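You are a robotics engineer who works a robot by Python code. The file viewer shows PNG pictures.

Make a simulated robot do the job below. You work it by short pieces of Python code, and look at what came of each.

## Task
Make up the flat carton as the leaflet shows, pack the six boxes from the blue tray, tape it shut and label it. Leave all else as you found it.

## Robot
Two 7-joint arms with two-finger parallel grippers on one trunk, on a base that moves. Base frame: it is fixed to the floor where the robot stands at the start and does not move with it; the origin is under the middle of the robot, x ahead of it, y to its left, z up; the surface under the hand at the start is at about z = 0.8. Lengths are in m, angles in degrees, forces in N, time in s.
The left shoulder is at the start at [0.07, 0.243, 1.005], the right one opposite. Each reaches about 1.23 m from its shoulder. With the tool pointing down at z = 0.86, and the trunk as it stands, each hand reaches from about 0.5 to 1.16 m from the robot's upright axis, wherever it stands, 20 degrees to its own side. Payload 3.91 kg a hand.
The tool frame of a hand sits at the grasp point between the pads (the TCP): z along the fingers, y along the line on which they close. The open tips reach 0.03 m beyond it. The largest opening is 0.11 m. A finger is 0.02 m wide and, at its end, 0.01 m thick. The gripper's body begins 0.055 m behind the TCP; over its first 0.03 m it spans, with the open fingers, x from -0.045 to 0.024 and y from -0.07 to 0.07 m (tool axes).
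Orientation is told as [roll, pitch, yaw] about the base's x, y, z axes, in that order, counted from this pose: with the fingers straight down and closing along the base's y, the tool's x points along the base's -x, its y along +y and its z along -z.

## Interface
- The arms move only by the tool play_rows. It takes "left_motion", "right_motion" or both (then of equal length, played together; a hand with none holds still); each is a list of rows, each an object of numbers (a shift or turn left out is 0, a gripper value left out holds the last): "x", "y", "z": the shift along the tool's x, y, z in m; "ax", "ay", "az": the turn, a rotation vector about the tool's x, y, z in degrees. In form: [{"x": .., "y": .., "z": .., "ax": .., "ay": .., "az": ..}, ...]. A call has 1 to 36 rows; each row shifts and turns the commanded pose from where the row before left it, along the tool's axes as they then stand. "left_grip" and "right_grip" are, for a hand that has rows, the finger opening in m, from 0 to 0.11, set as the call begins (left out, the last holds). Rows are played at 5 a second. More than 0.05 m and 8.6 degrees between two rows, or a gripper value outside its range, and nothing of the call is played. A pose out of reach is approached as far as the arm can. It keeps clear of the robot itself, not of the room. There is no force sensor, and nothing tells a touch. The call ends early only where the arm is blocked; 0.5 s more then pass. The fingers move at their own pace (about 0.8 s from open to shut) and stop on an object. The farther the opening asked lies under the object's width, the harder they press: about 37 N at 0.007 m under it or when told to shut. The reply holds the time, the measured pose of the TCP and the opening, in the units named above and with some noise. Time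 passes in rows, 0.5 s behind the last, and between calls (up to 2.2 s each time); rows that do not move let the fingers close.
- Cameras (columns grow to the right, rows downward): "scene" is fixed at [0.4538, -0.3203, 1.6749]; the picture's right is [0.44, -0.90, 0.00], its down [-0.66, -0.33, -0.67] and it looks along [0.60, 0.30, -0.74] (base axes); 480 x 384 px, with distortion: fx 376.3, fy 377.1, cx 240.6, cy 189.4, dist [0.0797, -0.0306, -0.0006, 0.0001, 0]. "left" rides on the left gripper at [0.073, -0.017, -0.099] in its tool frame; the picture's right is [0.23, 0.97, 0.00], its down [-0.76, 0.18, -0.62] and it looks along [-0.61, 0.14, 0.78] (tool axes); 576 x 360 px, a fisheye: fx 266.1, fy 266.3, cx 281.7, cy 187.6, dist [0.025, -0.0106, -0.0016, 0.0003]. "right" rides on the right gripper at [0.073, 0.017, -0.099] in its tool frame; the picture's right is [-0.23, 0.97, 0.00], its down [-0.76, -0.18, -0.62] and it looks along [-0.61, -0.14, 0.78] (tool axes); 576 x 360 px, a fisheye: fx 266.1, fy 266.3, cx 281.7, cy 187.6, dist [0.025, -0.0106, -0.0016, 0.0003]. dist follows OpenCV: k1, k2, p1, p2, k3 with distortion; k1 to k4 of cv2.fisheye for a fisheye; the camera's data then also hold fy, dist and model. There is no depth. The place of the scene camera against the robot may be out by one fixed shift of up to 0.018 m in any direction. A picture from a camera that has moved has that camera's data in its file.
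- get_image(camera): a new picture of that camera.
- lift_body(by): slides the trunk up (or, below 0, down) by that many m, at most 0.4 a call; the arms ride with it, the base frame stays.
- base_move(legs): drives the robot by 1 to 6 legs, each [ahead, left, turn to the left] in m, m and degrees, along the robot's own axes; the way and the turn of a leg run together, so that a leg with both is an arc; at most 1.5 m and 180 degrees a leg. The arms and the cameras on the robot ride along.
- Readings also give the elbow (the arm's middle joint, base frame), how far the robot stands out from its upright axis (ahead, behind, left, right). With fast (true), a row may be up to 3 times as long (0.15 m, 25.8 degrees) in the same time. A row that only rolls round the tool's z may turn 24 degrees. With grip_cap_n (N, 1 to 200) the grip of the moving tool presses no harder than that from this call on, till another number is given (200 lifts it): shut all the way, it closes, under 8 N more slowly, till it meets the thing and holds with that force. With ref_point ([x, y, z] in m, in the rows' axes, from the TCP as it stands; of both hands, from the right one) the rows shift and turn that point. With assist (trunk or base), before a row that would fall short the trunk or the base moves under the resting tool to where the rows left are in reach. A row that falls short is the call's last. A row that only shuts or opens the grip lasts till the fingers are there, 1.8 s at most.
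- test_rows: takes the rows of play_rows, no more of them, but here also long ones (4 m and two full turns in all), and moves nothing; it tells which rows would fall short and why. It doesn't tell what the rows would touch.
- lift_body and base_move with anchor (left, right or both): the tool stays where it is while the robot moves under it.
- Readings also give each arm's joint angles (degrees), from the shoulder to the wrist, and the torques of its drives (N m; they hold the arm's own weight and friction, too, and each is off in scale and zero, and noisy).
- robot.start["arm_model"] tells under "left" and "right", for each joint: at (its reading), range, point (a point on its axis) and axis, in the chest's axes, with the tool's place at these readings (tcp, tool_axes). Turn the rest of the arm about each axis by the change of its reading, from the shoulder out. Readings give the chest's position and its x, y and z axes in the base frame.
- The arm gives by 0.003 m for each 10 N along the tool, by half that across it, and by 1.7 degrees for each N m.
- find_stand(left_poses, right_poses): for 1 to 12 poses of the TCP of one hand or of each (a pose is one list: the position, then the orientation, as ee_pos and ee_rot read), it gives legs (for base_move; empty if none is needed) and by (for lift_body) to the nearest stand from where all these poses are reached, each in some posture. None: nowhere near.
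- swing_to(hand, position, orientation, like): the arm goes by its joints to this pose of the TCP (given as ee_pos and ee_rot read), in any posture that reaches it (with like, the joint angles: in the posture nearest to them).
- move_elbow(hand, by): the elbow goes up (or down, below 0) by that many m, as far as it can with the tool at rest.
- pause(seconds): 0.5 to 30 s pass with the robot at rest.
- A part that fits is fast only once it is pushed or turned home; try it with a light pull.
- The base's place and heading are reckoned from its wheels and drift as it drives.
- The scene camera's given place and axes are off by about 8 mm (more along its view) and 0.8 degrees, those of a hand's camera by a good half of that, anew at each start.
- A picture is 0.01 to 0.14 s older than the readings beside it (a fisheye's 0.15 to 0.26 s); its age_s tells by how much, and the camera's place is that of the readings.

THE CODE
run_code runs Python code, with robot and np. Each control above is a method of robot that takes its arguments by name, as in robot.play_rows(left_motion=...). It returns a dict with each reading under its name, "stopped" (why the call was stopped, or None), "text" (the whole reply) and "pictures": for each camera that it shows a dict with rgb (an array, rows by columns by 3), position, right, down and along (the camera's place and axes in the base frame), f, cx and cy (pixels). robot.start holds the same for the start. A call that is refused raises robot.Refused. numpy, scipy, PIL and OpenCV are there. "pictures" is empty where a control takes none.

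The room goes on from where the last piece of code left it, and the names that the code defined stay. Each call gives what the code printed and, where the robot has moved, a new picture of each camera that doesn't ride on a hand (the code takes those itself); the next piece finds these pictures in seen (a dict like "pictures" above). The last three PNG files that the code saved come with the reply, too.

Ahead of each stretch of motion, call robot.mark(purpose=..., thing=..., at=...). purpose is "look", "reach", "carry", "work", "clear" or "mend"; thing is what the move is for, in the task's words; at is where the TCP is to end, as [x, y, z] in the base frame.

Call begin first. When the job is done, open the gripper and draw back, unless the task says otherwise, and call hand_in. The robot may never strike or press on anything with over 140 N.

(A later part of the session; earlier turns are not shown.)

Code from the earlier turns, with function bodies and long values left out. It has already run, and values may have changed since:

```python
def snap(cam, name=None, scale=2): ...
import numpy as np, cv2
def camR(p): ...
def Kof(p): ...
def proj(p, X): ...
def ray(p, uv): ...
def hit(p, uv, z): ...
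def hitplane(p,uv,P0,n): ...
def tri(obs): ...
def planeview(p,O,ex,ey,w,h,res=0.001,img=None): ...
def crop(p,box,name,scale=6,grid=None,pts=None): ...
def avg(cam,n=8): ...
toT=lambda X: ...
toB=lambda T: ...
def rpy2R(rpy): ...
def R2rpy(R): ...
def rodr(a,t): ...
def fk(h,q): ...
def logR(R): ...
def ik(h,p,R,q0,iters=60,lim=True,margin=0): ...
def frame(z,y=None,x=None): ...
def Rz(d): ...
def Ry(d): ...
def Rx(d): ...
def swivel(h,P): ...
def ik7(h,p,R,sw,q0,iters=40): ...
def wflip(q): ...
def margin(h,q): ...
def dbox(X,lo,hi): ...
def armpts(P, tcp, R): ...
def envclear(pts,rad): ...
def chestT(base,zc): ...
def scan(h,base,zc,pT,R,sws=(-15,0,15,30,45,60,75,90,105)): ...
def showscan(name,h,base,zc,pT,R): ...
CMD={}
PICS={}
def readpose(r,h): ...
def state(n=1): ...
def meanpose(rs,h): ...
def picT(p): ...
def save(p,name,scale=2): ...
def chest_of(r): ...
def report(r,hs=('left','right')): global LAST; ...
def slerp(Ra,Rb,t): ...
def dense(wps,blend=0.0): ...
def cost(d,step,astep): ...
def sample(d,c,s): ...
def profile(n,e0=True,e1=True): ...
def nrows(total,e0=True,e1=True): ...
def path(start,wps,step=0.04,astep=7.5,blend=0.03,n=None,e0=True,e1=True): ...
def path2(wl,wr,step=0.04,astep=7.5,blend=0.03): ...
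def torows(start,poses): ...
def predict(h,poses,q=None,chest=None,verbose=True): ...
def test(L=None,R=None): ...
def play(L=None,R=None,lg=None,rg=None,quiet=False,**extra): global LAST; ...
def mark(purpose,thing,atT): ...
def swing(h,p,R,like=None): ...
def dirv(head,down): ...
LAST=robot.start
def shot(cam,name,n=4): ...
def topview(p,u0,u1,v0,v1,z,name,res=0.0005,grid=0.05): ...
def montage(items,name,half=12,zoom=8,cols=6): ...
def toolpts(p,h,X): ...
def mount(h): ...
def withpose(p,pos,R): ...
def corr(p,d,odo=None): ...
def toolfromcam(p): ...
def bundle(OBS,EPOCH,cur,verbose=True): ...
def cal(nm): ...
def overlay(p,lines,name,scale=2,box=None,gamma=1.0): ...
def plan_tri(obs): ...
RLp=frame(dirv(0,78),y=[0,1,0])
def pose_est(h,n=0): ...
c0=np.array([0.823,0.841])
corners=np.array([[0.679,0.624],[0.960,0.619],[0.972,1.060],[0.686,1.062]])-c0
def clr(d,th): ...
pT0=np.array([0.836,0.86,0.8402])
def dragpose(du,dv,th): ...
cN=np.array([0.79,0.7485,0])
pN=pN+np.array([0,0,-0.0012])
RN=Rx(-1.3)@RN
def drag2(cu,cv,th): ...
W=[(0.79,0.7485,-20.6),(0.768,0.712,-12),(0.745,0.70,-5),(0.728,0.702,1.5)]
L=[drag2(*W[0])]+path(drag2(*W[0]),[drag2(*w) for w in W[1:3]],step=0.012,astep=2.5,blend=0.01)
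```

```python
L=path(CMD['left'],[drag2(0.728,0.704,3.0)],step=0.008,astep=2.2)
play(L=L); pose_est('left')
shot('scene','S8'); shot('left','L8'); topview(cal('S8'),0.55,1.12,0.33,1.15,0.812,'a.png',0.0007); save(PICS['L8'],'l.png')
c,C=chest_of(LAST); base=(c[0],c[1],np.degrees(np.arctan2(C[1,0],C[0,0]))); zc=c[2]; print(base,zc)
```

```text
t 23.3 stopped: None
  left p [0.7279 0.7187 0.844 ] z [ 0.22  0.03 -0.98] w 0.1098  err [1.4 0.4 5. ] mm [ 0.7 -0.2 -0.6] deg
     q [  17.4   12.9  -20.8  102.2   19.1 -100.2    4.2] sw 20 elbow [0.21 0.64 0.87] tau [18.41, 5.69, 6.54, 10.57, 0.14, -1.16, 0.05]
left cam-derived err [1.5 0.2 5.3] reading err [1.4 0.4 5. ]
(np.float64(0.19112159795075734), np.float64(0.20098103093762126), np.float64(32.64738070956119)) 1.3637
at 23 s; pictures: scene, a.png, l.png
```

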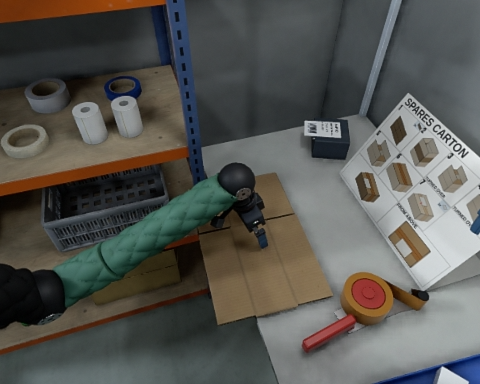

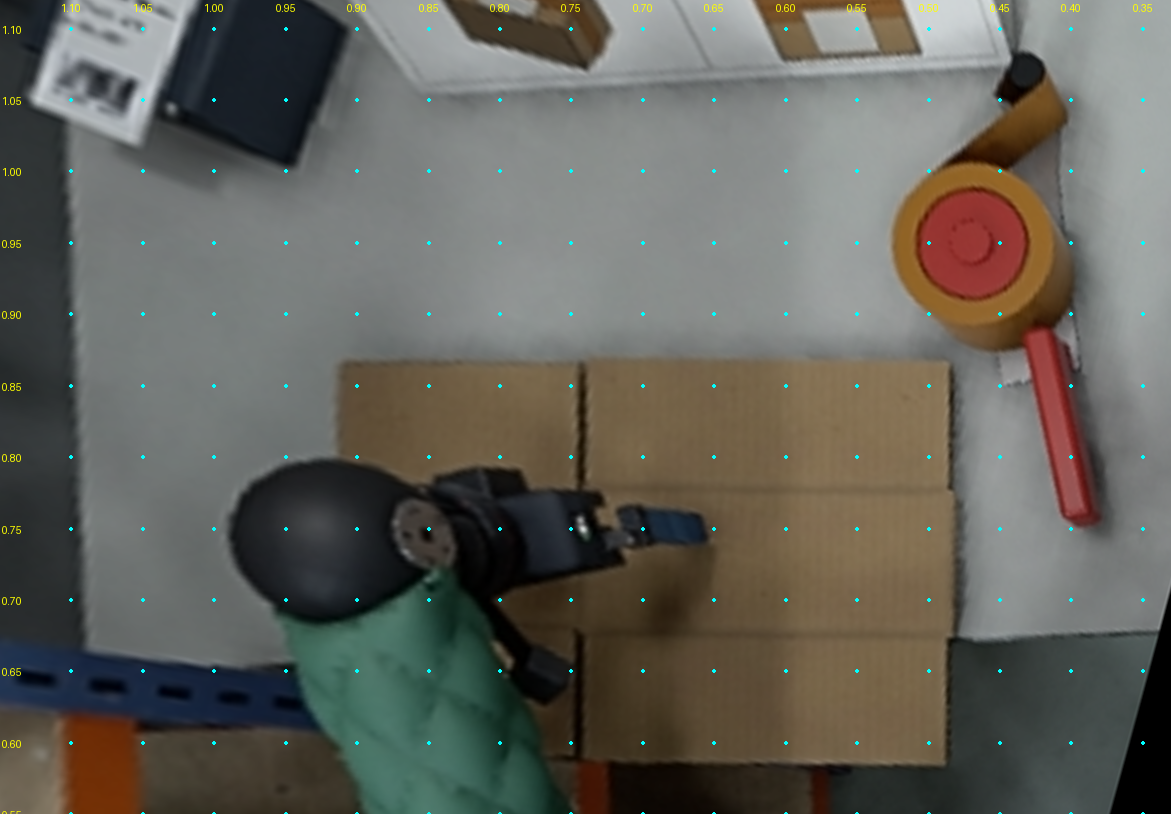

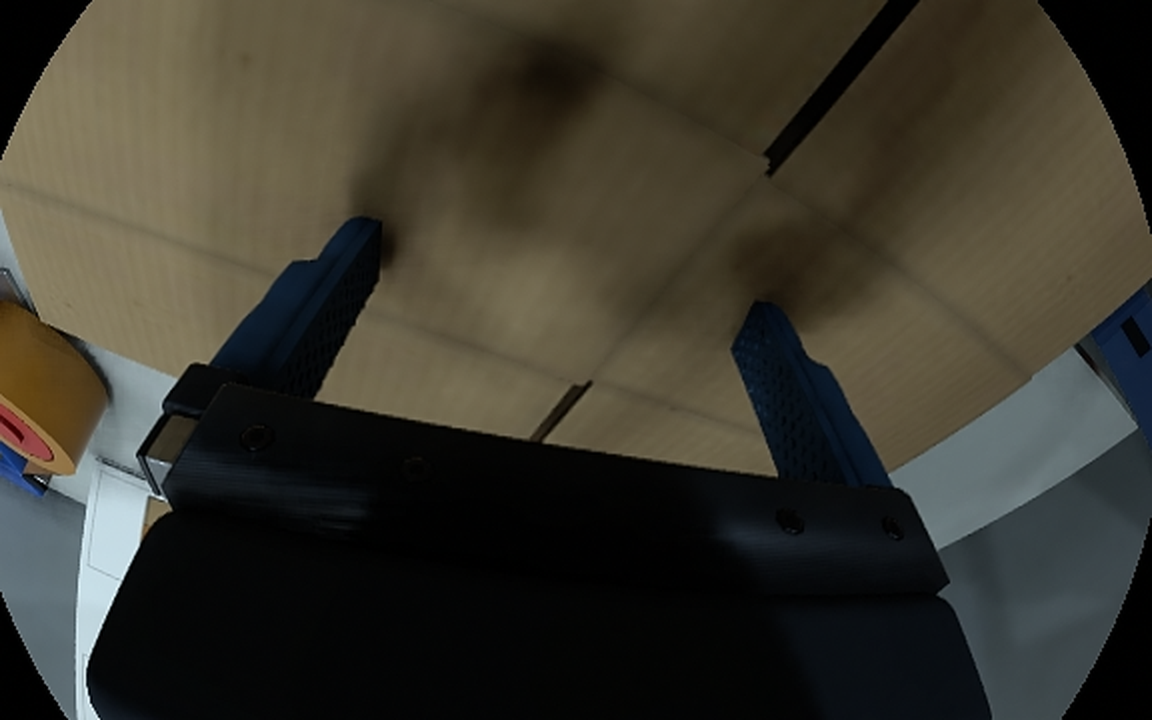

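```python
def segdist(a0,a1,b0,b1):
    A=np.linspace(a0,a1,15);B=np.linspace(b0,b1,15); return np.linalg.norm(A[:,None]-B[None],axis=2).min()
def armT(h,q):
    c,C=chest_of(LAST); p,R,P,A=fk(h,q); return C@p+c, C@R, P@C.T+c
def jointpath(h,q0,q1,n=12):
    o='left' if h=='right' else 'right'; po,Ro,Po=armT(o,LAST[o+'_joint angles'])
    for t in np.linspace(0,1,n):
        q=np.array(q0)*(1-t)+np.array(q1)*t; p,R,P=armT(h,q); cl=envclear(*armpts(P,p,R))
        dd=min(segdist(P[5],p,Po[3],Po[5]),segdist(P[3],P[5],Po[3],Po[5]),segdist(P[5],p,Po[5],po))
        print('  %.2f'%t,p.round(2),R[:,2].round(2),'elb',P[3].round(2),'tab %.2f'%cl['table'],'other %.2f'%dd)
RR1=frame(dirv(20,0),x=[0,-1,0])
pre=(np.array([0.52,0.50,0.90]),frame(dirv(30,10),x=[0,-1,0]))
showscan('pre','right',base,zc,*pre)
for r in scan('right',base,zc,*pre,(0,10,30,55))[1:]:
    print(r[0],r[1].round(0)); jointpath('right',LAST['right_joint angles'],r[1],9)
showscan('ins','right',base,zc,(0.582,0.622,0.815),RR1)
showscan('ins2','right',base,zc,(0.582,0.68,0.84),RR1)
```

```text
pre | -15: m22 c29 | 0: m22 c21 | 15: m22 c11 | 30: m22 c3 | 45: m12 c3 | 60: m2 c9 | 75:X m-6 c14 | 90:X m-11 c18 | 105:X m-13 c22 
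10 [ -1.  18. -66. 122. -68. -75. -13.]
  0.00 [0.91 0.27 1.32] [ 0.01  0.   -1.  ] elb [ 0.87 -0.18  1.31] tab 0.43 other 0.57
  0.12 [0.85 0.39 1.23] [-0.22  0.31 -0.93] elb [ 0.87 -0.15  1.24] tab 0.36 other 0.41
  0.25 [0.78 0.48 1.16] [-0.43  0.57 -0.7 ] elb [ 0.86 -0.11  1.17] tab 0.29 other 0.28
  0.38 [0.71 0.55 1.12] [-0.51  0.78 -0.36] elb [ 0.83 -0.09  1.1 ] tab 0.22 other 0.18
  0.50 [0.65 0.59 1.09] [-0.41  0.91 -0.02] elb [ 0.78 -0.08  1.02] tab 0.14 other 0.13
  0.62 [0.62 0.61 1.07] [-0.12  0.97  0.23] elb [ 0.72 -0.07  0.96] tab 0.08 other 0.11
  0.75 [0.6  0.6  1.02] [0.27 0.92 0.28] elb [ 0.64 -0.07  0.9 ] tab 0.03 other 0.10
  0.88 [0.57 0.56 0.96] [0.63 0.76 0.12] elb [ 0.55 -0.07  0.86] tab 0.06 other 0.13
  1.00 [0.52 0.5  0.9 ] [ 0.85  0.49 -0.18] elb [ 0.45 -0.08  0.84] tab 0.15 other 0.19
30 [ 16.  22. -83. 122. -61. -92.  -5.]
  0.00 [0.91 0.27 1.32] [ 0.01  0.   -1.  ] elb [ 0.87 -0.18  1.31] tab 0.43 other 0.57
  0.12 [0.85 0.39 1.23] [-0.22  0.33 -0.92] elb [ 0.87 -0.15  1.26] tab 0.38 other 0.41
  0.25 [0.78 0.49 1.17] [-0.42  0.6  -0.68] elb [ 0.87 -0.12  1.2 ] tab 0.32 other 0.28
  0.38 [0.71 0.56 1.14] [-0.49  0.8  -0.34] elb [ 0.85 -0.09  1.14] tab 0.26 other 0.19
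  0.50 [0.66 0.6  1.11] [-0.37  0.93 -0.01] elb [ 0.82 -0.07  1.07] tab 0.19 other 0.13
  0.62 [0.63 0.62 1.08] [-0.08  0.97  0.22] elb [ 0.78 -0.05  1.01] tab 0.13 other 0.11
  0.75 [0.61 0.6  1.03] [0.3  0.92 0.25] elb [ 0.72 -0.04  0.96] tab 0.08 other 0.10
  0.88 [0.58 0.57 0.96] [0.64 0.76 0.09] elb [ 0.66 -0.03  0.91] tab 0.03 other 0.13
  1.00 [0.52 0.5  0.9 ] [ 0.85  0.49 -0.18] elb [ 0.59 -0.03  0.87] tab 0.03 other 0.19
55 [  39.   21. -105.  122.  -47. -110.    8.]
  0.00 [0.91 0.27 1.32] [ 0.01  0.   -1.  ] elb [ 0.87 -0.18  1.31] tab 0.43 other 0.57
  0.12 [0.85 0.4  1.24] [-0.23  0.34 -0.91] elb [ 0.88 -0.14  1.27] tab 0.39 other 0.40
  0.25 [0.77 0.5  1.19] [-0.44  0.62 -0.65] elb [ 0.88 -0.1   1.23] tab 0.35 other 0.27
  0.38 [0.7  0.58 1.16] [-0.5   0.81 -0.3 ] elb [ 0.87 -0.07  1.18] tab 0.30 other 0.18
  0.50 [0.65 0.62 1.14] [-0.36  0.93  0.02] elb [ 0.86 -0.04  1.13] tab 0.25 other 0.14
  0.62 [0.63 0.64 1.1 ] [-0.05  0.98  0.19] elb [ 0.84 -0.    1.08] tab 0.20 other 0.10
  0.75 [0.61 0.63 1.03] [0.31 0.93 0.18] elb [0.81 0.02 1.04] tab 0.16 other 0.08
  0.88 [0.57 0.58 0.96] [0.64 0.77 0.02] elb [0.77 0.05 0.99] tab 0.11 other 0.12
  1.00 [0.52 0.5  0.9 ] [ 0.85  0.49 -0.18] elb [0.72 0.07 0.95] tab 0.07 other 0.19
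ins | -15: m16 c22 | 0: m23 c22 | 15: m29 c13 | 30: m25 c5 | 45: m15 c2 | 60: m6 c5 | 75:X m-1 c8 | 90:X m-6 c11 | 105:X m-8 c14 
ins2 | -15: m12 c22 | 0: m18 c21 | 15: m23 c13 | 30: m26 c6 | 45: m16 c3 | 60: m7 c7 | 75: m0 c10 | 90:X m-3 c13 | 105:X m-5 c15
at 23 s; pictures: none, as the robot has not moved
```

```python
mid=(np.array([0.70,0.38,1.05]),frame(dirv(30,35),x=[0.3,-1,0]))
showscan('mid','right',base,zc,*mid)
for r in scan('right',base,zc,*mid,(0,10,30,55))[1:]:
    print(r[0],r[1].round(0),wflip(r[1]).round(0)); jointpath('right',LAST['right_joint angles'],r[1],7)
    Rp_=path(mid,[((0.55,0.53,0.86),frame(dirv(25,8),x=[0,-1,0])),((0.535,0.60,0.812),RR1)])
    qs=predict('right',Rp_,q=r[1]); print('   elbow end',armT('right',qs[-1])[2][3].round(2))
```

```text
mid | -15:X m0 c26 | 0:X m0 c22 | 15:X m0 c14 | 30:X m0 c5 | 45:X m0 c6 | 60:X m0 c14 | 75:X m0 c24 | 90:X m0 c32 | 105:X m0 c31 
10 [ -4.  11. -26. 144. 161.  88. 124.] [ -4.  11. -26. 144. -19. -88. -56.]
  0.00 [0.91 0.27 1.32] [ 0.01  0.   -1.  ] elb [ 0.87 -0.18  1.31] tab 0.43 other 0.57
  0.17 [0.72 0.31 1.29] [-0.72 -0.14 -0.68] elb [ 0.87 -0.13  1.22] tab 0.34 other 0.48
  0.33 [0.63 0.27 1.35] [-0.87 -0.49  0.08] elb [ 0.84 -0.08  1.11] tab 0.23 other 0.47
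  0.50 [0.68 0.24 1.39] [-0.27 -0.7   0.66] elb [ 0.77 -0.06  1.01] tab 0.13 other 0.41
  0.67 [0.78 0.25 1.33] [ 0.58 -0.56  0.59] elb [ 0.68 -0.04  0.92] tab 0.04 other 0.39
  0.83 [0.8  0.31 1.18] [ 0.99 -0.12 -0.02] elb [ 0.56 -0.04  0.86] tab 0.05 other 0.40
  1.00 [0.7  0.38 1.05] [ 0.7   0.41 -0.58] elb [ 0.42 -0.05  0.83] tab 0.18 other 0.33
predict right n 11 ikerr 0.0776 margin 0 (j7) {'shelf': np.float64(0.398), 'table': np.float64(0.149), 'wall': np.float64(0.593)} q_end [  3.  11. -66.  97. 100.  81. 172.] sw 12
   elbow end [ 0.44 -0.    0.83]
30 [  6.  27. -38. 144. 166.  93. 143.] [  6.  27. -38. 144. -14. -93. -37.]
  0.00 [0.91 0.27 1.32] [ 0.01  0.   -1.  ] elb [ 0.87 -0.18  1.31] tab 0.43 other 0.57
  0.17 [0.73 0.29 1.29] [-0.71 -0.16 -0.69] elb [ 0.87 -0.15  1.23] tab 0.35 other 0.49
  0.33 [0.64 0.25 1.35] [-0.87 -0.49  0.07] elb [ 0.85 -0.12  1.15] tab 0.27 other 0.49
  0.50 [0.69 0.23 1.4 ] [-0.31 -0.65  0.69] elb [ 0.81 -0.1   1.07] tab 0.19 other 0.43
  0.67 [0.79 0.25 1.34] [ 0.54 -0.48  0.69] elb [ 0.74 -0.1   0.99] tab 0.11 other 0.41
  0.83 [0.81 0.32 1.19] [ 0.99 -0.04  0.09] elb [ 0.66 -0.1   0.92] tab 0.04 other 0.41
  1.00 [0.7  0.38 1.05] [ 0.7   0.41 -0.58] elb [ 0.56 -0.11  0.88] tab 0.06 other 0.33
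predict right n 11 ikerr 0.0776 margin 0 (j7) {'shelf': np.float64(0.398), 'table': np.float64(0.06), 'wall': np.float64(0.593)} q_end [  3.  11. -66.  97. 100.  81. 172.] sw 12
   elbow end [ 0.44 -0.    0.83]
55 [ 27.  42. -60. 144. 173.  98. 167.] [ 27.  42. -60. 144.  -7. -98. -13.]
  0.00 [0.91 0.27 1.32] [ 0.01  0.   -1.  ] elb [ 0.87 -0.18  1.31] tab 0.43 other 0.57
  0.17 [0.74 0.27 1.29] [-0.7  -0.19 -0.69] elb [ 0.87 -0.16  1.26] tab 0.38 other 0.51
  0.33 [0.66 0.24 1.36] [-0.87 -0.49  0.07] elb [ 0.86 -0.15  1.21] tab 0.33 other 0.51
  0.50 [0.7  0.23 1.41] [-0.34 -0.59  0.74] elb [ 0.84 -0.14  1.15] tab 0.27 other 0.45
  0.67 [0.79 0.27 1.37] [ 0.5  -0.33  0.8 ] elb [ 0.81 -0.14  1.09] tab 0.21 other 0.42
  0.83 [0.81 0.34 1.22] [0.97 0.11 0.21] elb [ 0.78 -0.14  1.04] tab 0.16 other 0.41
  1.00 [0.7  0.38 1.05] [ 0.7   0.41 -0.58] elb [ 0.73 -0.14  0.99] tab 0.11 other 0.33
predict right n 11 ikerr 0.0776 margin 0 (j5) {'shelf': np.float64(0.398), 'table': np.float64(0.039), 'wall': np.float64(0.593)} q_end [  3.  11. -66.  97. 100.  81. 172.] sw 12
   elbow end [ 0.44 -0.    0.83]
at 23 s; pictures: none, as the robot has not moved
```

```python
def neg(q): return q if q[5]<0 else wflip(q)
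mid=(np.array([0.66,0.44,0.96]),frame(dirv(35,30),x=[0.3,-1,0]))
showscan('mid','right',base,zc,*mid)
for r in scan('right',base,zc,*mid,(0,10,30,55))[1:]:
    q=neg(r[1]); print(r[0],q.round(0)); jointpath('right',LAST['right_joint angles'],q,7)
    Rp_=path(mid,[((0.55,0.53,0.87),frame(dirv(25,8),x=[0,-1,0])),((0.535,0.60,0.812),RR1)])
    qs=predict('right',Rp_,q=q); print('   elbow end',armT('right',qs[-1])[2][3].round(2))
```

```text
mid | -15: m8 c24 | 0: m8 c22 | 15: m8 c15 | 30: m8 c6 | 45: m8 c5 | 60: m8 c12 | 75: m8 c20 | 90: m8 c23 | 105: m8 c24 
10 [ -8.  15. -36. 135. -28. -71. -44.]
  0.00 [0.91 0.27 1.32] [ 0.01  0.   -1.  ] elb [ 0.87 -0.18  1.31] tab 0.43 other 0.57
  0.17 [0.8  0.42 1.24] [-0.39  0.43 -0.81] elb [ 0.87 -0.13  1.22] tab 0.34 other 0.38
  0.33 [0.69 0.51 1.23] [-0.64  0.71 -0.29] elb [ 0.84 -0.1   1.11] tab 0.23 other 0.28
  0.50 [0.66 0.55 1.25] [-0.44  0.86  0.27] elb [ 0.77 -0.08  1.01] tab 0.13 other 0.27
  0.67 [0.69 0.55 1.22] [0.12 0.88 0.46] elb [ 0.67 -0.07  0.92] tab 0.04 other 0.24
  0.83 [0.71 0.51 1.11] [0.63 0.77 0.12] elb [ 0.54 -0.08  0.86] tab 0.07 other 0.21
  1.00 [0.66 0.44 0.96] [ 0.71  0.5  -0.51] elb [ 0.4  -0.09  0.84] tab 0.19 other 0.27
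predict right n 9 ikerr 0.0000 margin 10 (j4) {'shelf': np.float64(0.36), 'table': np.float64(0.199), 'wall': np.float64(0.555)} q_end [ -9.  -2. -51.  97. -97. -63.  -3.] sw -11
   elbow end [0.3  0.04 0.83]
30 [  5.  28. -50. 135. -26. -80. -27.]
  0.00 [0.91 0.27 1.32] [ 0.01  0.   -1.  ] elb [ 0.87 -0.18  1.31] tab 0.43 other 0.57
  0.17 [0.81 0.41 1.24] [-0.36  0.44 -0.82] elb [ 0.87 -0.15  1.23] tab 0.35 other 0.39
  0.33 [0.71 0.5  1.23] [-0.59  0.74 -0.34] elb [ 0.85 -0.12  1.15] tab 0.27 other 0.29
  0.50 [0.68 0.54 1.24] [-0.41  0.9   0.17] elb [ 0.8  -0.11  1.06] tab 0.18 other 0.26
  0.67 [0.7  0.55 1.2 ] [0.1  0.93 0.35] elb [ 0.74 -0.1   0.99] tab 0.11 other 0.23
  0.83 [0.71 0.52 1.09] [0.59 0.81 0.05] elb [ 0.65 -0.11  0.92] tab 0.04 other 0.20
  1.00 [0.66 0.44 0.96] [ 0.71  0.5  -0.51] elb [ 0.55 -0.12  0.88] tab 0.06 other 0.27
predict right n 9 ikerr 0.0000 margin 10 (j4) {'shelf': np.float64(0.36), 'table': np.float64(0.068), 'wall': np.float64(0.555)} q_end [  5.   6. -67.  97. -83. -80.  -3.] sw 11
   elbow end [0.44 0.04 0.83]
55 [ 29.  38. -75. 135. -20. -89.  -5.]
  0.00 [0.91 0.27 1.32] [ 0.01  0.   -1.  ] elb [ 0.87 -0.18  1.31] tab 0.43 other 0.57
  0.17 [0.81 0.4  1.25] [-0.35  0.43 -0.83] elb [ 0.87 -0.16  1.26] tab 0.38 other 0.40
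  0.33 [0.73 0.49 1.23] [-0.56  0.73 -0.39] elb [ 0.86 -0.14  1.2 ] tab 0.32 other 0.30
  0.50 [0.69 0.54 1.23] [-0.4   0.92  0.07] elb [ 0.84 -0.12  1.14] tab 0.26 other 0.26
  0.67 [0.7  0.56 1.18] [0.06 0.98 0.21] elb [ 0.82 -0.11  1.08] tab 0.20 other 0.21
  0.83 [0.71 0.52 1.08] [ 0.52  0.85 -0.05] elb [ 0.78 -0.11  1.03] tab 0.15 other 0.19
  1.00 [0.66 0.44 0.96] [ 0.71  0.5  -0.51] elb [ 0.73 -0.11  0.98] tab 0.10 other 0.27
predict right n 9 ikerr 0.0002 margin 10 (j4) {'shelf': np.float64(0.36), 'table': np.float64(0.018), 'wall': np.float64(0.509)} q_end [  25.   11.  -90.   97.  -65. -101.    3.] sw 39
   elbow end [0.6  0.1  0.87]
at 23 s; pictures: none, as the robot has not moved
```

```python
mark('reach','flat carton',(0.582,0.622,0.81))
swing('right',*mid,like=[0,24,-46,135,-27,-77,-32])
shot('right','R9'); save(PICS['R9'],'r.png'); pose_est('right')
```

```text
t 29.9 stopped: None
  right p [0.6602 0.4414 0.9602] z [ 0.71  0.49 -0.5 ] w 0.1099  err [0.2 1.4 0.2] mm [-0.1 -0.1 -0.1] deg
     q [ 19.8  35.6 -65.3 135.8 -23.2 -86.7 -13.2] sw 46 elbow [ 0.67 -0.12  0.94] tau [14.46, 12.43, 8.04, 10.89, -0.58, 0.08, -0.04]
right cam-derived err [ 1.6  3.1 -0.3] reading err [0.2 1.4 0.2]
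at 30 s; pictures: scene, r.png
```

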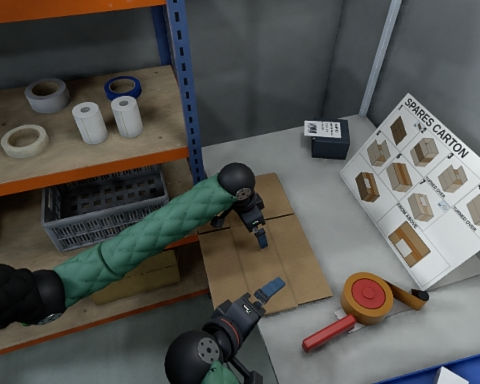

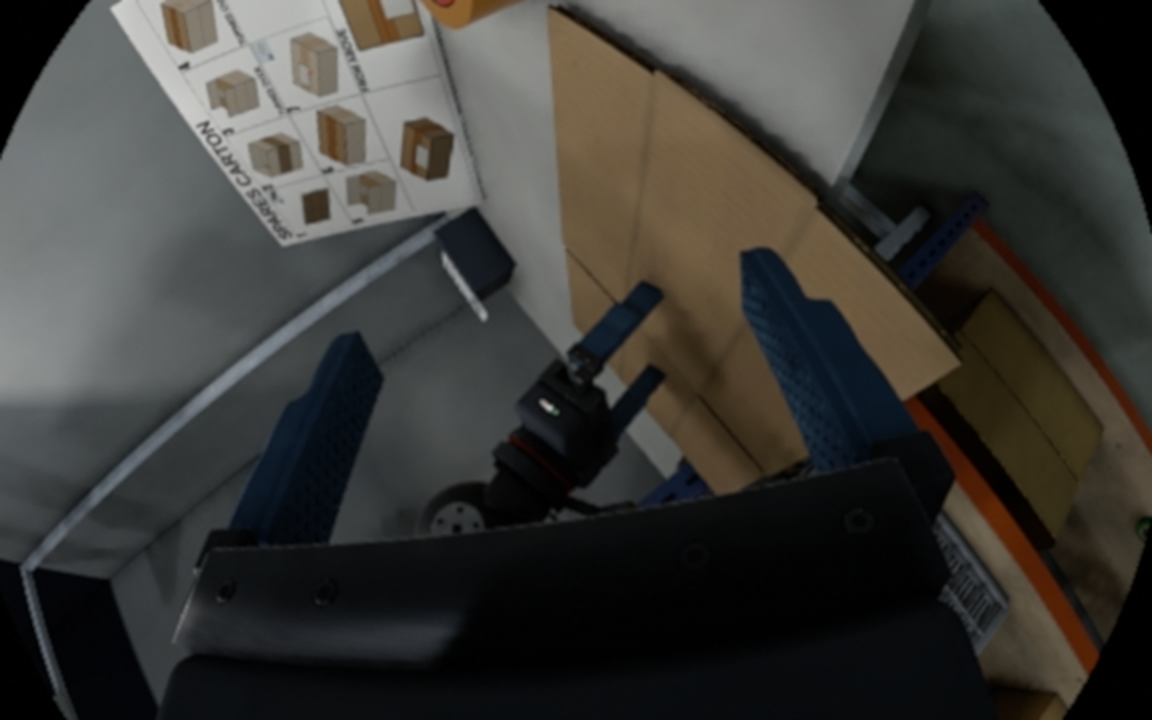

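```python
CMD['right']=(CMD['right'][0]+np.array([0.0005,0.001,0]),CMD['right'][1])
Rp_=path(CMD['right'],[((0.535,0.54,0.885),frame(dirv(25,8),x=[0,-1,0])),((0.53,0.603,0.811),RR1)],step=0.032)
test(R=Rp_)
```

```text
predict right n 11 ikerr 0.0001 margin 10 (j4) {'shelf': np.float64(0.357), 'table': np.float64(0.026), 'wall': np.float64(0.552)} q_end [ 17.  10. -82.  96. -71. -94.   1.] sw 29
every row is in reach
at 30 s; pictures: scene
```

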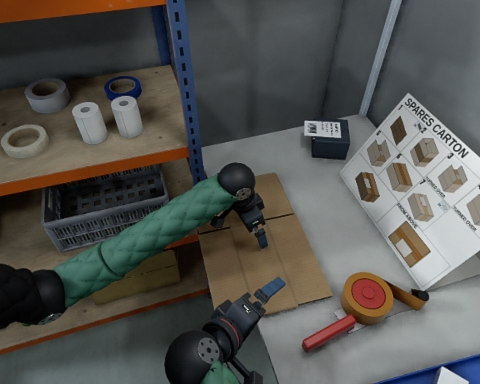

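```python
play(R=Rp_,rg=0.04); pose_est('right')
shot('right','R10'); save(PICS['R10'],'r.png')
def upright(p,name,look=None,fov=90,W=1100,H=800,gamma=0.8,lines=None):
    a=np.array(p['along'] if look is None else np.array(look)-p['position'],float); a/=np.linalg.norm(a)
    up=np.array([0,0,1.]) if abs(a[2])<0.95 else np.array([1.,0,0])
    r=np.cross(a,up); r/=np.linalg.norm(r); d=np.cross(a,r); f=W/2/np.tan(np.radians(fov/2))
    x,y=np.meshgrid((np.arange(W)-W/2)/f,(np.arange(H)-H/2)/f)
    uv=proj(p,p['position']+a+x[...,None]*r+y[...,None]*d).astype(np.float32)
    im=cv2.remap(p['rgb'],uv[...,0],uv[...,1],cv2.INTER_CUBIC); im=((im/255.)**gamma*255).astype(np.uint8)
    q=dict(rgb=im,position=p['position'],right=r,down=d,along=a,f=f,fy=f,cx=W/2,cy=H/2,dist=np.zeros(5),model='radial',cam='virt')
    overlay(q,lines or [],name,scale=1)
    return q
Q=upright(cal('R10'),'a.png',look=(0.585,0.64,0.81),fov=60,lines=[[(0.585,0.485,0.812),(0.585,0.74,0.812)],[(0.585,0.658,0.80),(0.585,0.915,0.80)]])
```

```text
t 33.1 stopped: None
  right p [0.5317 0.6007 0.8096] z [ 0.94  0.34 -0.  ] w 0.0401  err [ 1.7 -2.3 -1.4] mm [-0.2 -0.1 -0.1] deg
     q [ 17.4  10.  -82.   97.  -71.6 -94.3   0.3] sw 29 elbow [0.54 0.07 0.85] tau [12.15, -10.23, 6.43, 12.76, -0.78, 0.2, 0.04]
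right cam-derived err [ 2.8 -0.7 -0.2] reading err [ 1.7 -2.3 -1.4]
at 33 s; pictures: scene, r.png, a.png
```

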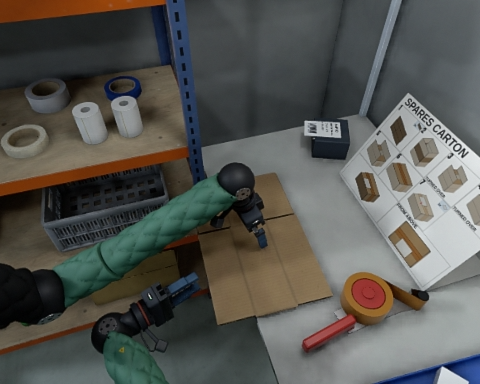

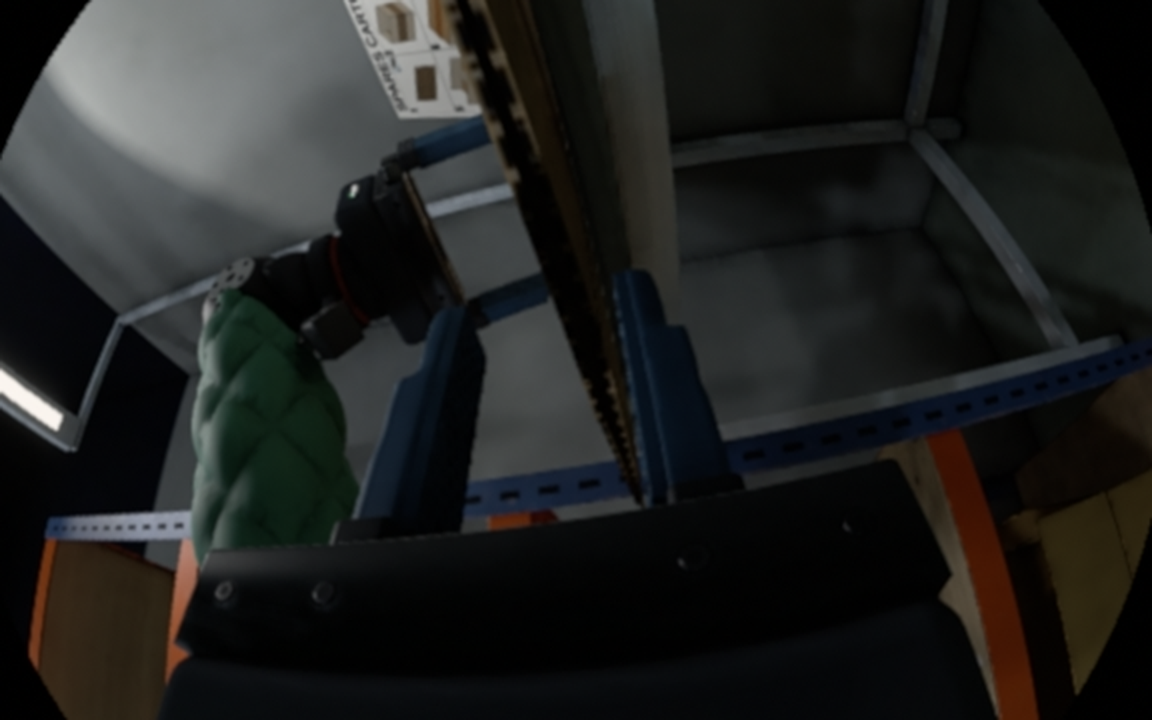

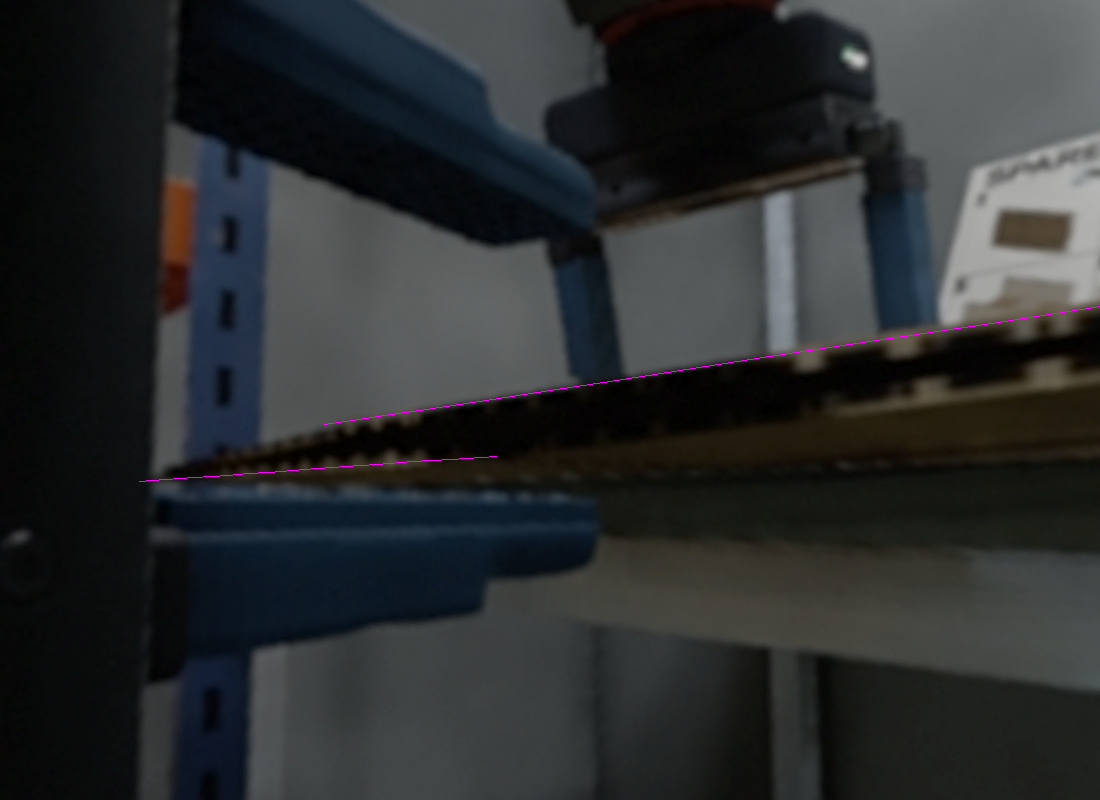

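```python
CMD['right']=(CMD['right'][0]+np.array([0.0015,-0.001,-0.0005]),CMD['right'][1])
mark('work','flat carton',(0.579,0.675,0.842))
Rp_=path(CMD['right'],[((0.579,0.622,0.812),RR1),((0.579,0.624,0.842),RR1)],step=0.014,blend=0.008)
test(R=Rp_+path(Rp_[-1],[((0.579,0.675,0.842),RR1)],step=0.014))
play(R=Rp_); pose_est('right')
shot('right','R11'); Q=upright(cal('R11'),'a.png',look=(0.6,0.64,0.82),fov=70,gamma=0.6)
```

```text
predict right n 14 ikerr 0.0001 margin 22 (j6) {'shelf': np.float64(0.285), 'table': np.float64(0.045), 'wall': np.float64(0.48)} q_end [ 23.   5. -78.  91. -67. -90.  -1.] sw 33
right hand would fall short: row 12, 13, 14 (row 12: the arm would meet the other arm; short by 0.006 m and 0.0 degrees; the last pose is in reach with the trunk moved by 0.05 m; with assist the robot looks for a place from which the rows are in reach)
t 35.0 stopped: None
  right p [0.5777 0.6247 0.8409] z [ 0.94  0.34 -0.01] w 0.0412  err [-1.3  0.7 -1.1] mm [-0.3  0.4 -0.2] deg
     q [ 20.9  10.3 -79.5  98.1 -67.5 -92.3  -1.8] sw 33 elbow [0.57 0.09 0.87] tau [18.83, -12.9, 10.54, 16.63, -2.3, 0.27, 0.02]
right cam-derived err [-0.6  0.7 -0.8] reading err [-1.3  0.7 -1.1]
at 35 s; pictures: scene, a.png
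```

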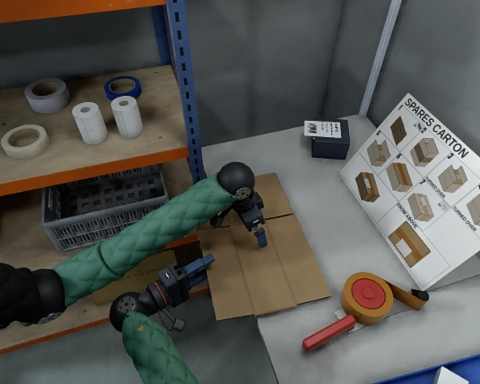

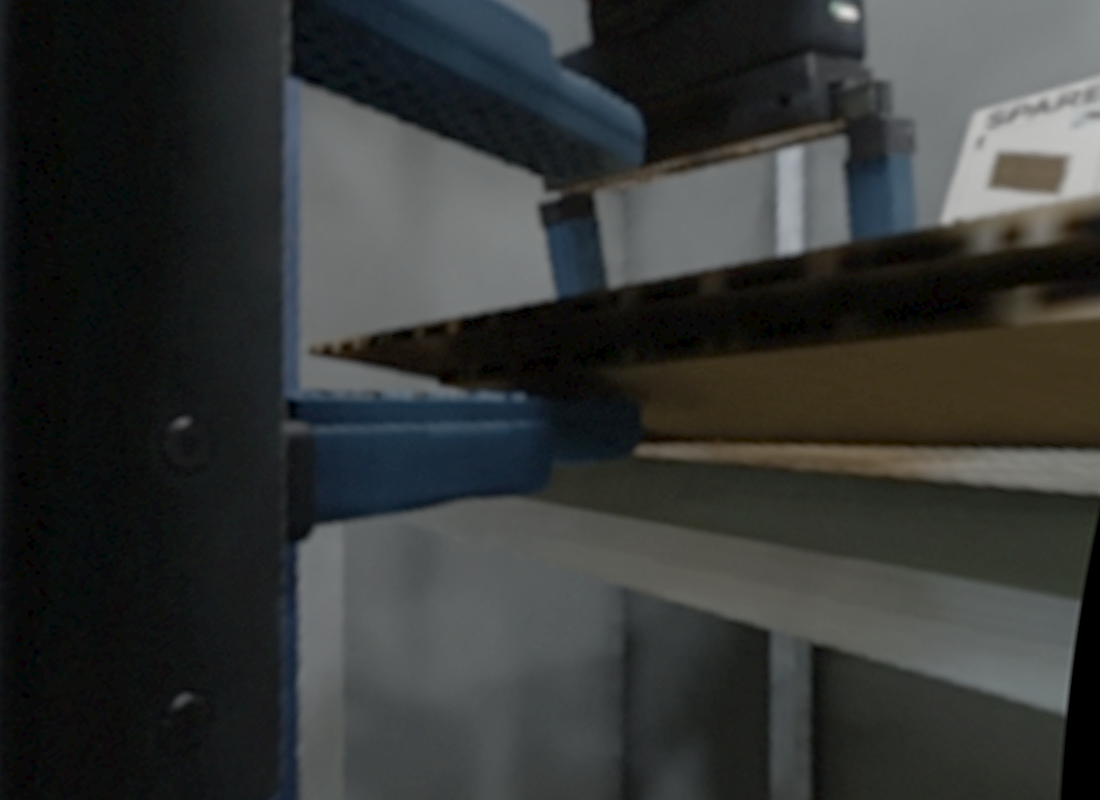

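```python
Q=upright(cal('R11'),'a.png',look=(0.6,0.66,0.815),fov=50,gamma=0.45,lines=[[(0.585,0.658,0.803),(0.585,0.915,0.803)],[(0.585,0.658,0.803),(0.676,0.658,0.803)]])
def trial(tag,L,R,**kw):
    k={}
    if L: k['left_motion']=torows(CMD['left'],L)
    if R: k['right_motion']=torows(CMD['right'],R)
    try: print(tag,robot.test_rows(**k,**kw)['text'][:200])
    except Exception as e: print(tag,'refused',e)
Rs=path(CMD['right'],[((0.579,0.676,0.842),RR1)],step=0.008,e0=False,e1=False); print([p[1].round(3) for p,_ in Rs])
trial('plain',None,Rs)
Rs2=path(CMD['right'],[((0.579,0.676,0.836),RR1)],step=0.008,e0=False,e1=False)
trial('lower',None,Rs2,right_grip=0.028)
pL,RL=CMD['left']; tip=pL+0.03*RL[:,2]
for tag,Q_ in (('pitch',Ry(8)),('yaw-',Rz(-15)),('yaw+',Rz(15))):
    Rn=Q_@RL; Ls=[(tip-0.03*Rn[:,2],Rn)]*(len(Rs)+1)
    trial(tag,Ls,[CMD['right']]+Rs)
```

```text
[np.float64(0.631), np.float64(0.639), np.float64(0.646), np.float64(0.654), np.float64(0.661), np.float64(0.669), np.float64(0.676)]
plain right hand would fall short: row 6, 7 (row 6: the arm would meet the other arm; short by 0.008 m and 0.0 degrees; the last pose is in reach with the trunk moved by 0.05 m; with assist the robot looks 
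lower right hand would fall short: row 6, 7 (row 6: the arm would meet the other arm; short by 0.005 m and 0.0 degrees; the last pose is in reach with the trunk moved by 0.05 m; with assist the robot looks 
pitch right hand would fall short: row 6, 7, 8 (row 6: the arm would meet the other arm; short by 0.005 m and 0.0 degrees; the last pose is in reach with the trunk moved by 0.05 m; with assist the robot loo
yaw- every row is in reach
yaw+ right hand would fall short: row 3, 4, 5, 6, 7, 8 (row 3: the arm would meet the other arm; short by 0.009 m and 0.0 degrees; the last pose is in reach with the trunk moved by 0.05 m; with assist the
at 35 s; pictures: scene, a.png
```

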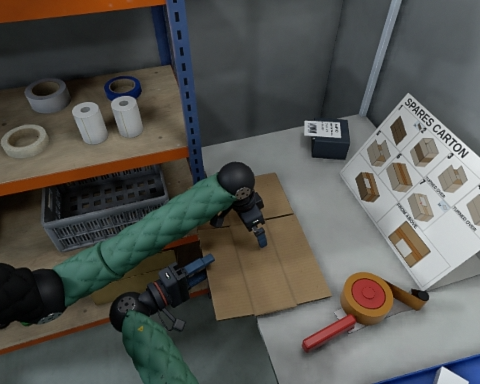

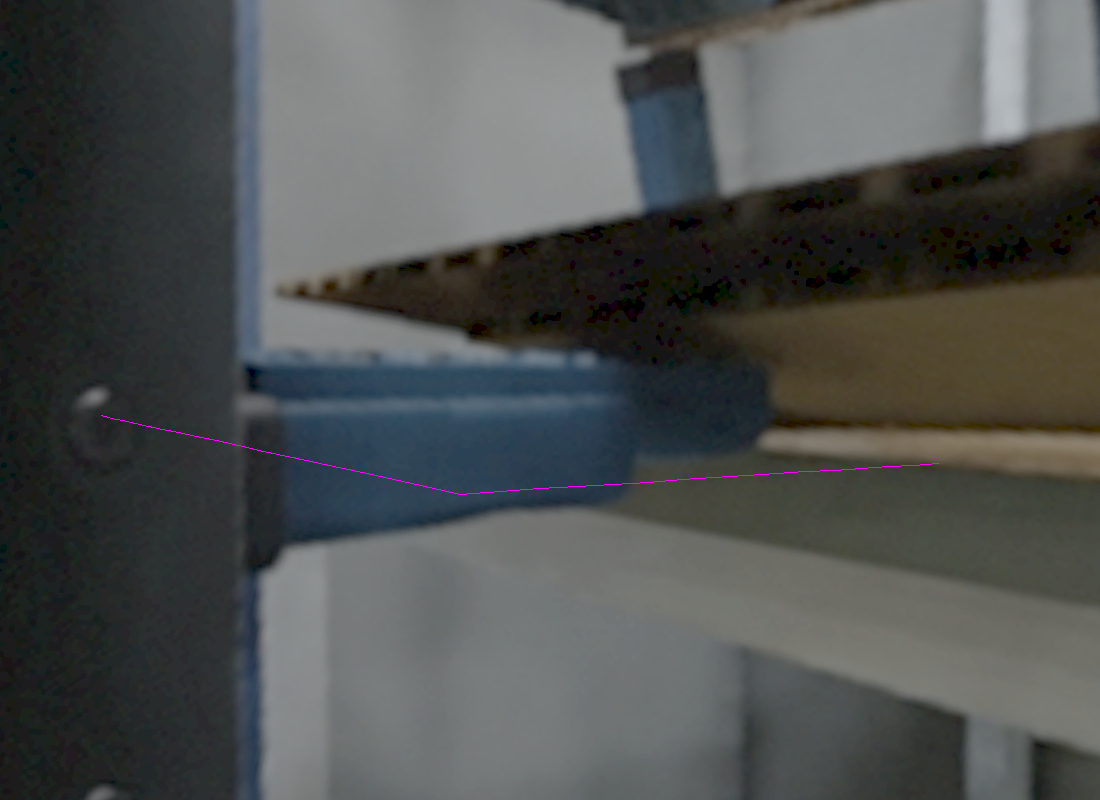

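```python
for hd,tv in ((26,0.688),(30,0.69),(35,0.692)):
    Rn=frame(dirv(hd,0),x=[0,-1,0]); pe=np.array([0.606,tv,0.843])-0.03*Rn[:,2]
    Rs=path(CMD['right'],[(pe,Rn)],step=0.008,e0=False,e1=False)
    trial('heading %d'%hd,None,Rs)
```

```text
heading 26 right hand would fall short: row 7 (row 7: the arm would meet the other arm; short by 0.005 m and 1.0 degrees; the last pose is in reach with the trunk moved by 0.05 m; with assist the robot looks for
heading 30 every row is in reach
heading 35 every row is in reach
at 35 s; pictures: scene
```

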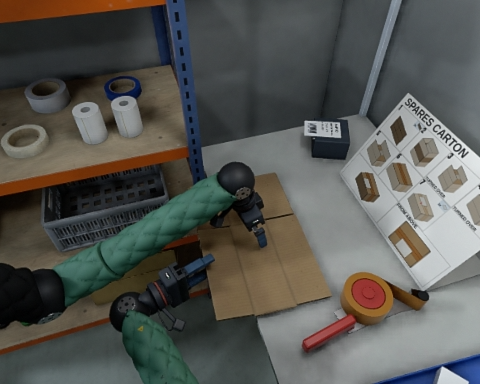

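```python
Rn=frame(dirv(31,0),x=[0,-1,0]); pe=np.array([0.607,0.687,0.8435])-0.03*Rn[:,2]
Rs=path(CMD['right'],[(pe,Rn)],step=0.011)
play(R=Rs); pose_est('right')
shot('right','R12'); Q=upright(cal('R12'),'a.png',look=(0.6,0.66,0.815),fov=70,gamma=0.45,lines=[[(0.585,0.658,0.803),(0.585,0.915,0.803)]])
shot('scene','S12'); crop(PICS['S12'],(150,190,310,340),'b.png',6)
```

```text
t 36.6 stopped: None
  right p [0.5761 0.6675 0.841 ] z [ 0.86  0.51 -0.02] w 0.0412  err [-5.2 -4.1 -2.5] mm [-0.7  0.6 -0.2] deg
     q [ 23.9  10.2 -81.   96.9 -64.1 -82.5  -0.9] sw 37 elbow [0.59 0.1  0.88] tau [27.4, -14.97, 14.87, 15.73, -2.38, 0.93, -0.03]
right cam-derived err [-2.2 -2.2 -2.9] reading err [-5.2 -4.1 -2.5]
at 37 s; pictures: scene, a.png, b.png
```

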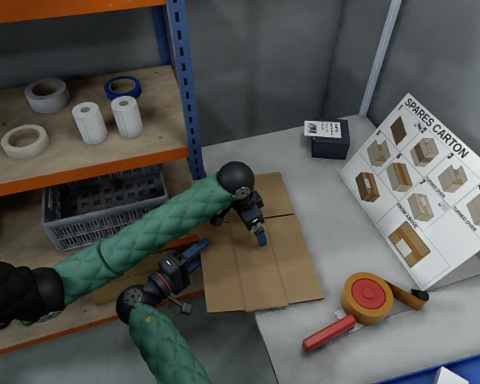

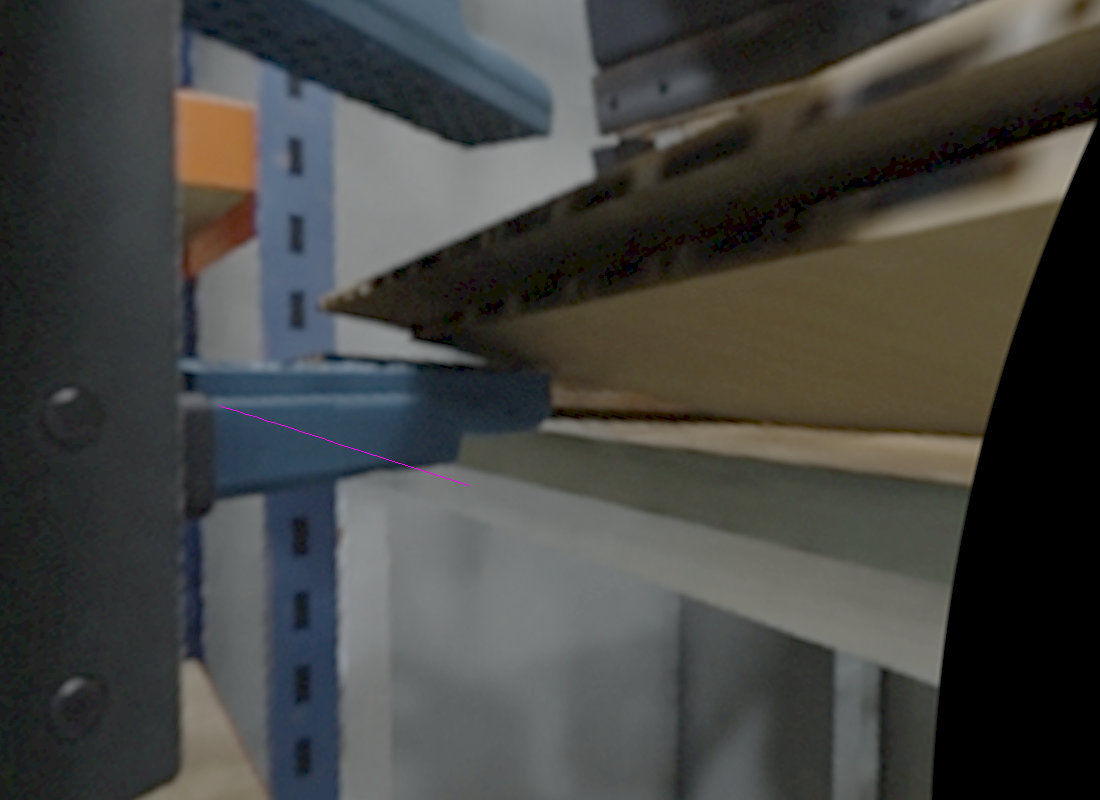

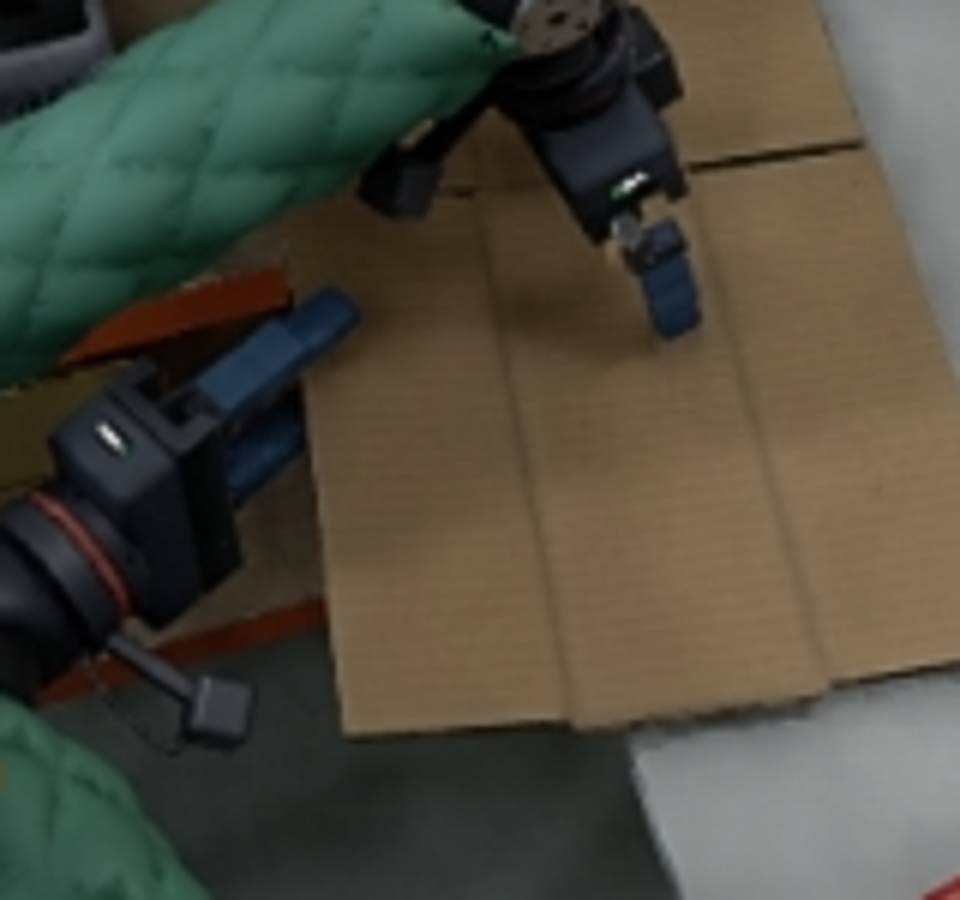

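```python
report(LAST,['left']); pose_est('left')
shot('left','L12'); save(PICS['L12'],'l.png')
topview(cal('S12'),0.52,0.95,0.4,1.0,0.815,'a.png',0.0005)
p=dict(PICS['R12']); p['rgb']=((p['rgb']/255.)**0.45*255).astype(np.uint8); crop(p,(230,90,400,270),'b.png',6,grid=10)
```

```text
t 36.6 stopped: None
  left p [0.7279 0.724  0.847 ] z [ 0.22  0.05 -0.97] w 0.1101  err [1.4 5.7 8. ] mm [ 1.7 -0.3 -0.9] deg
     q [  17.9   13.1  -21.3  102.1   18.3 -100.3    4. ] sw 21 elbow [0.21 0.64 0.87] tau [10.75, 0.07, 1.39, 8.33, 2.4, -1.68, 0.48]
left cam-derived err [0.6 4.4 8. ] reading err [1.4 5.7 8. ]
at 37 s; pictures: l.png, a.png, b.png
```

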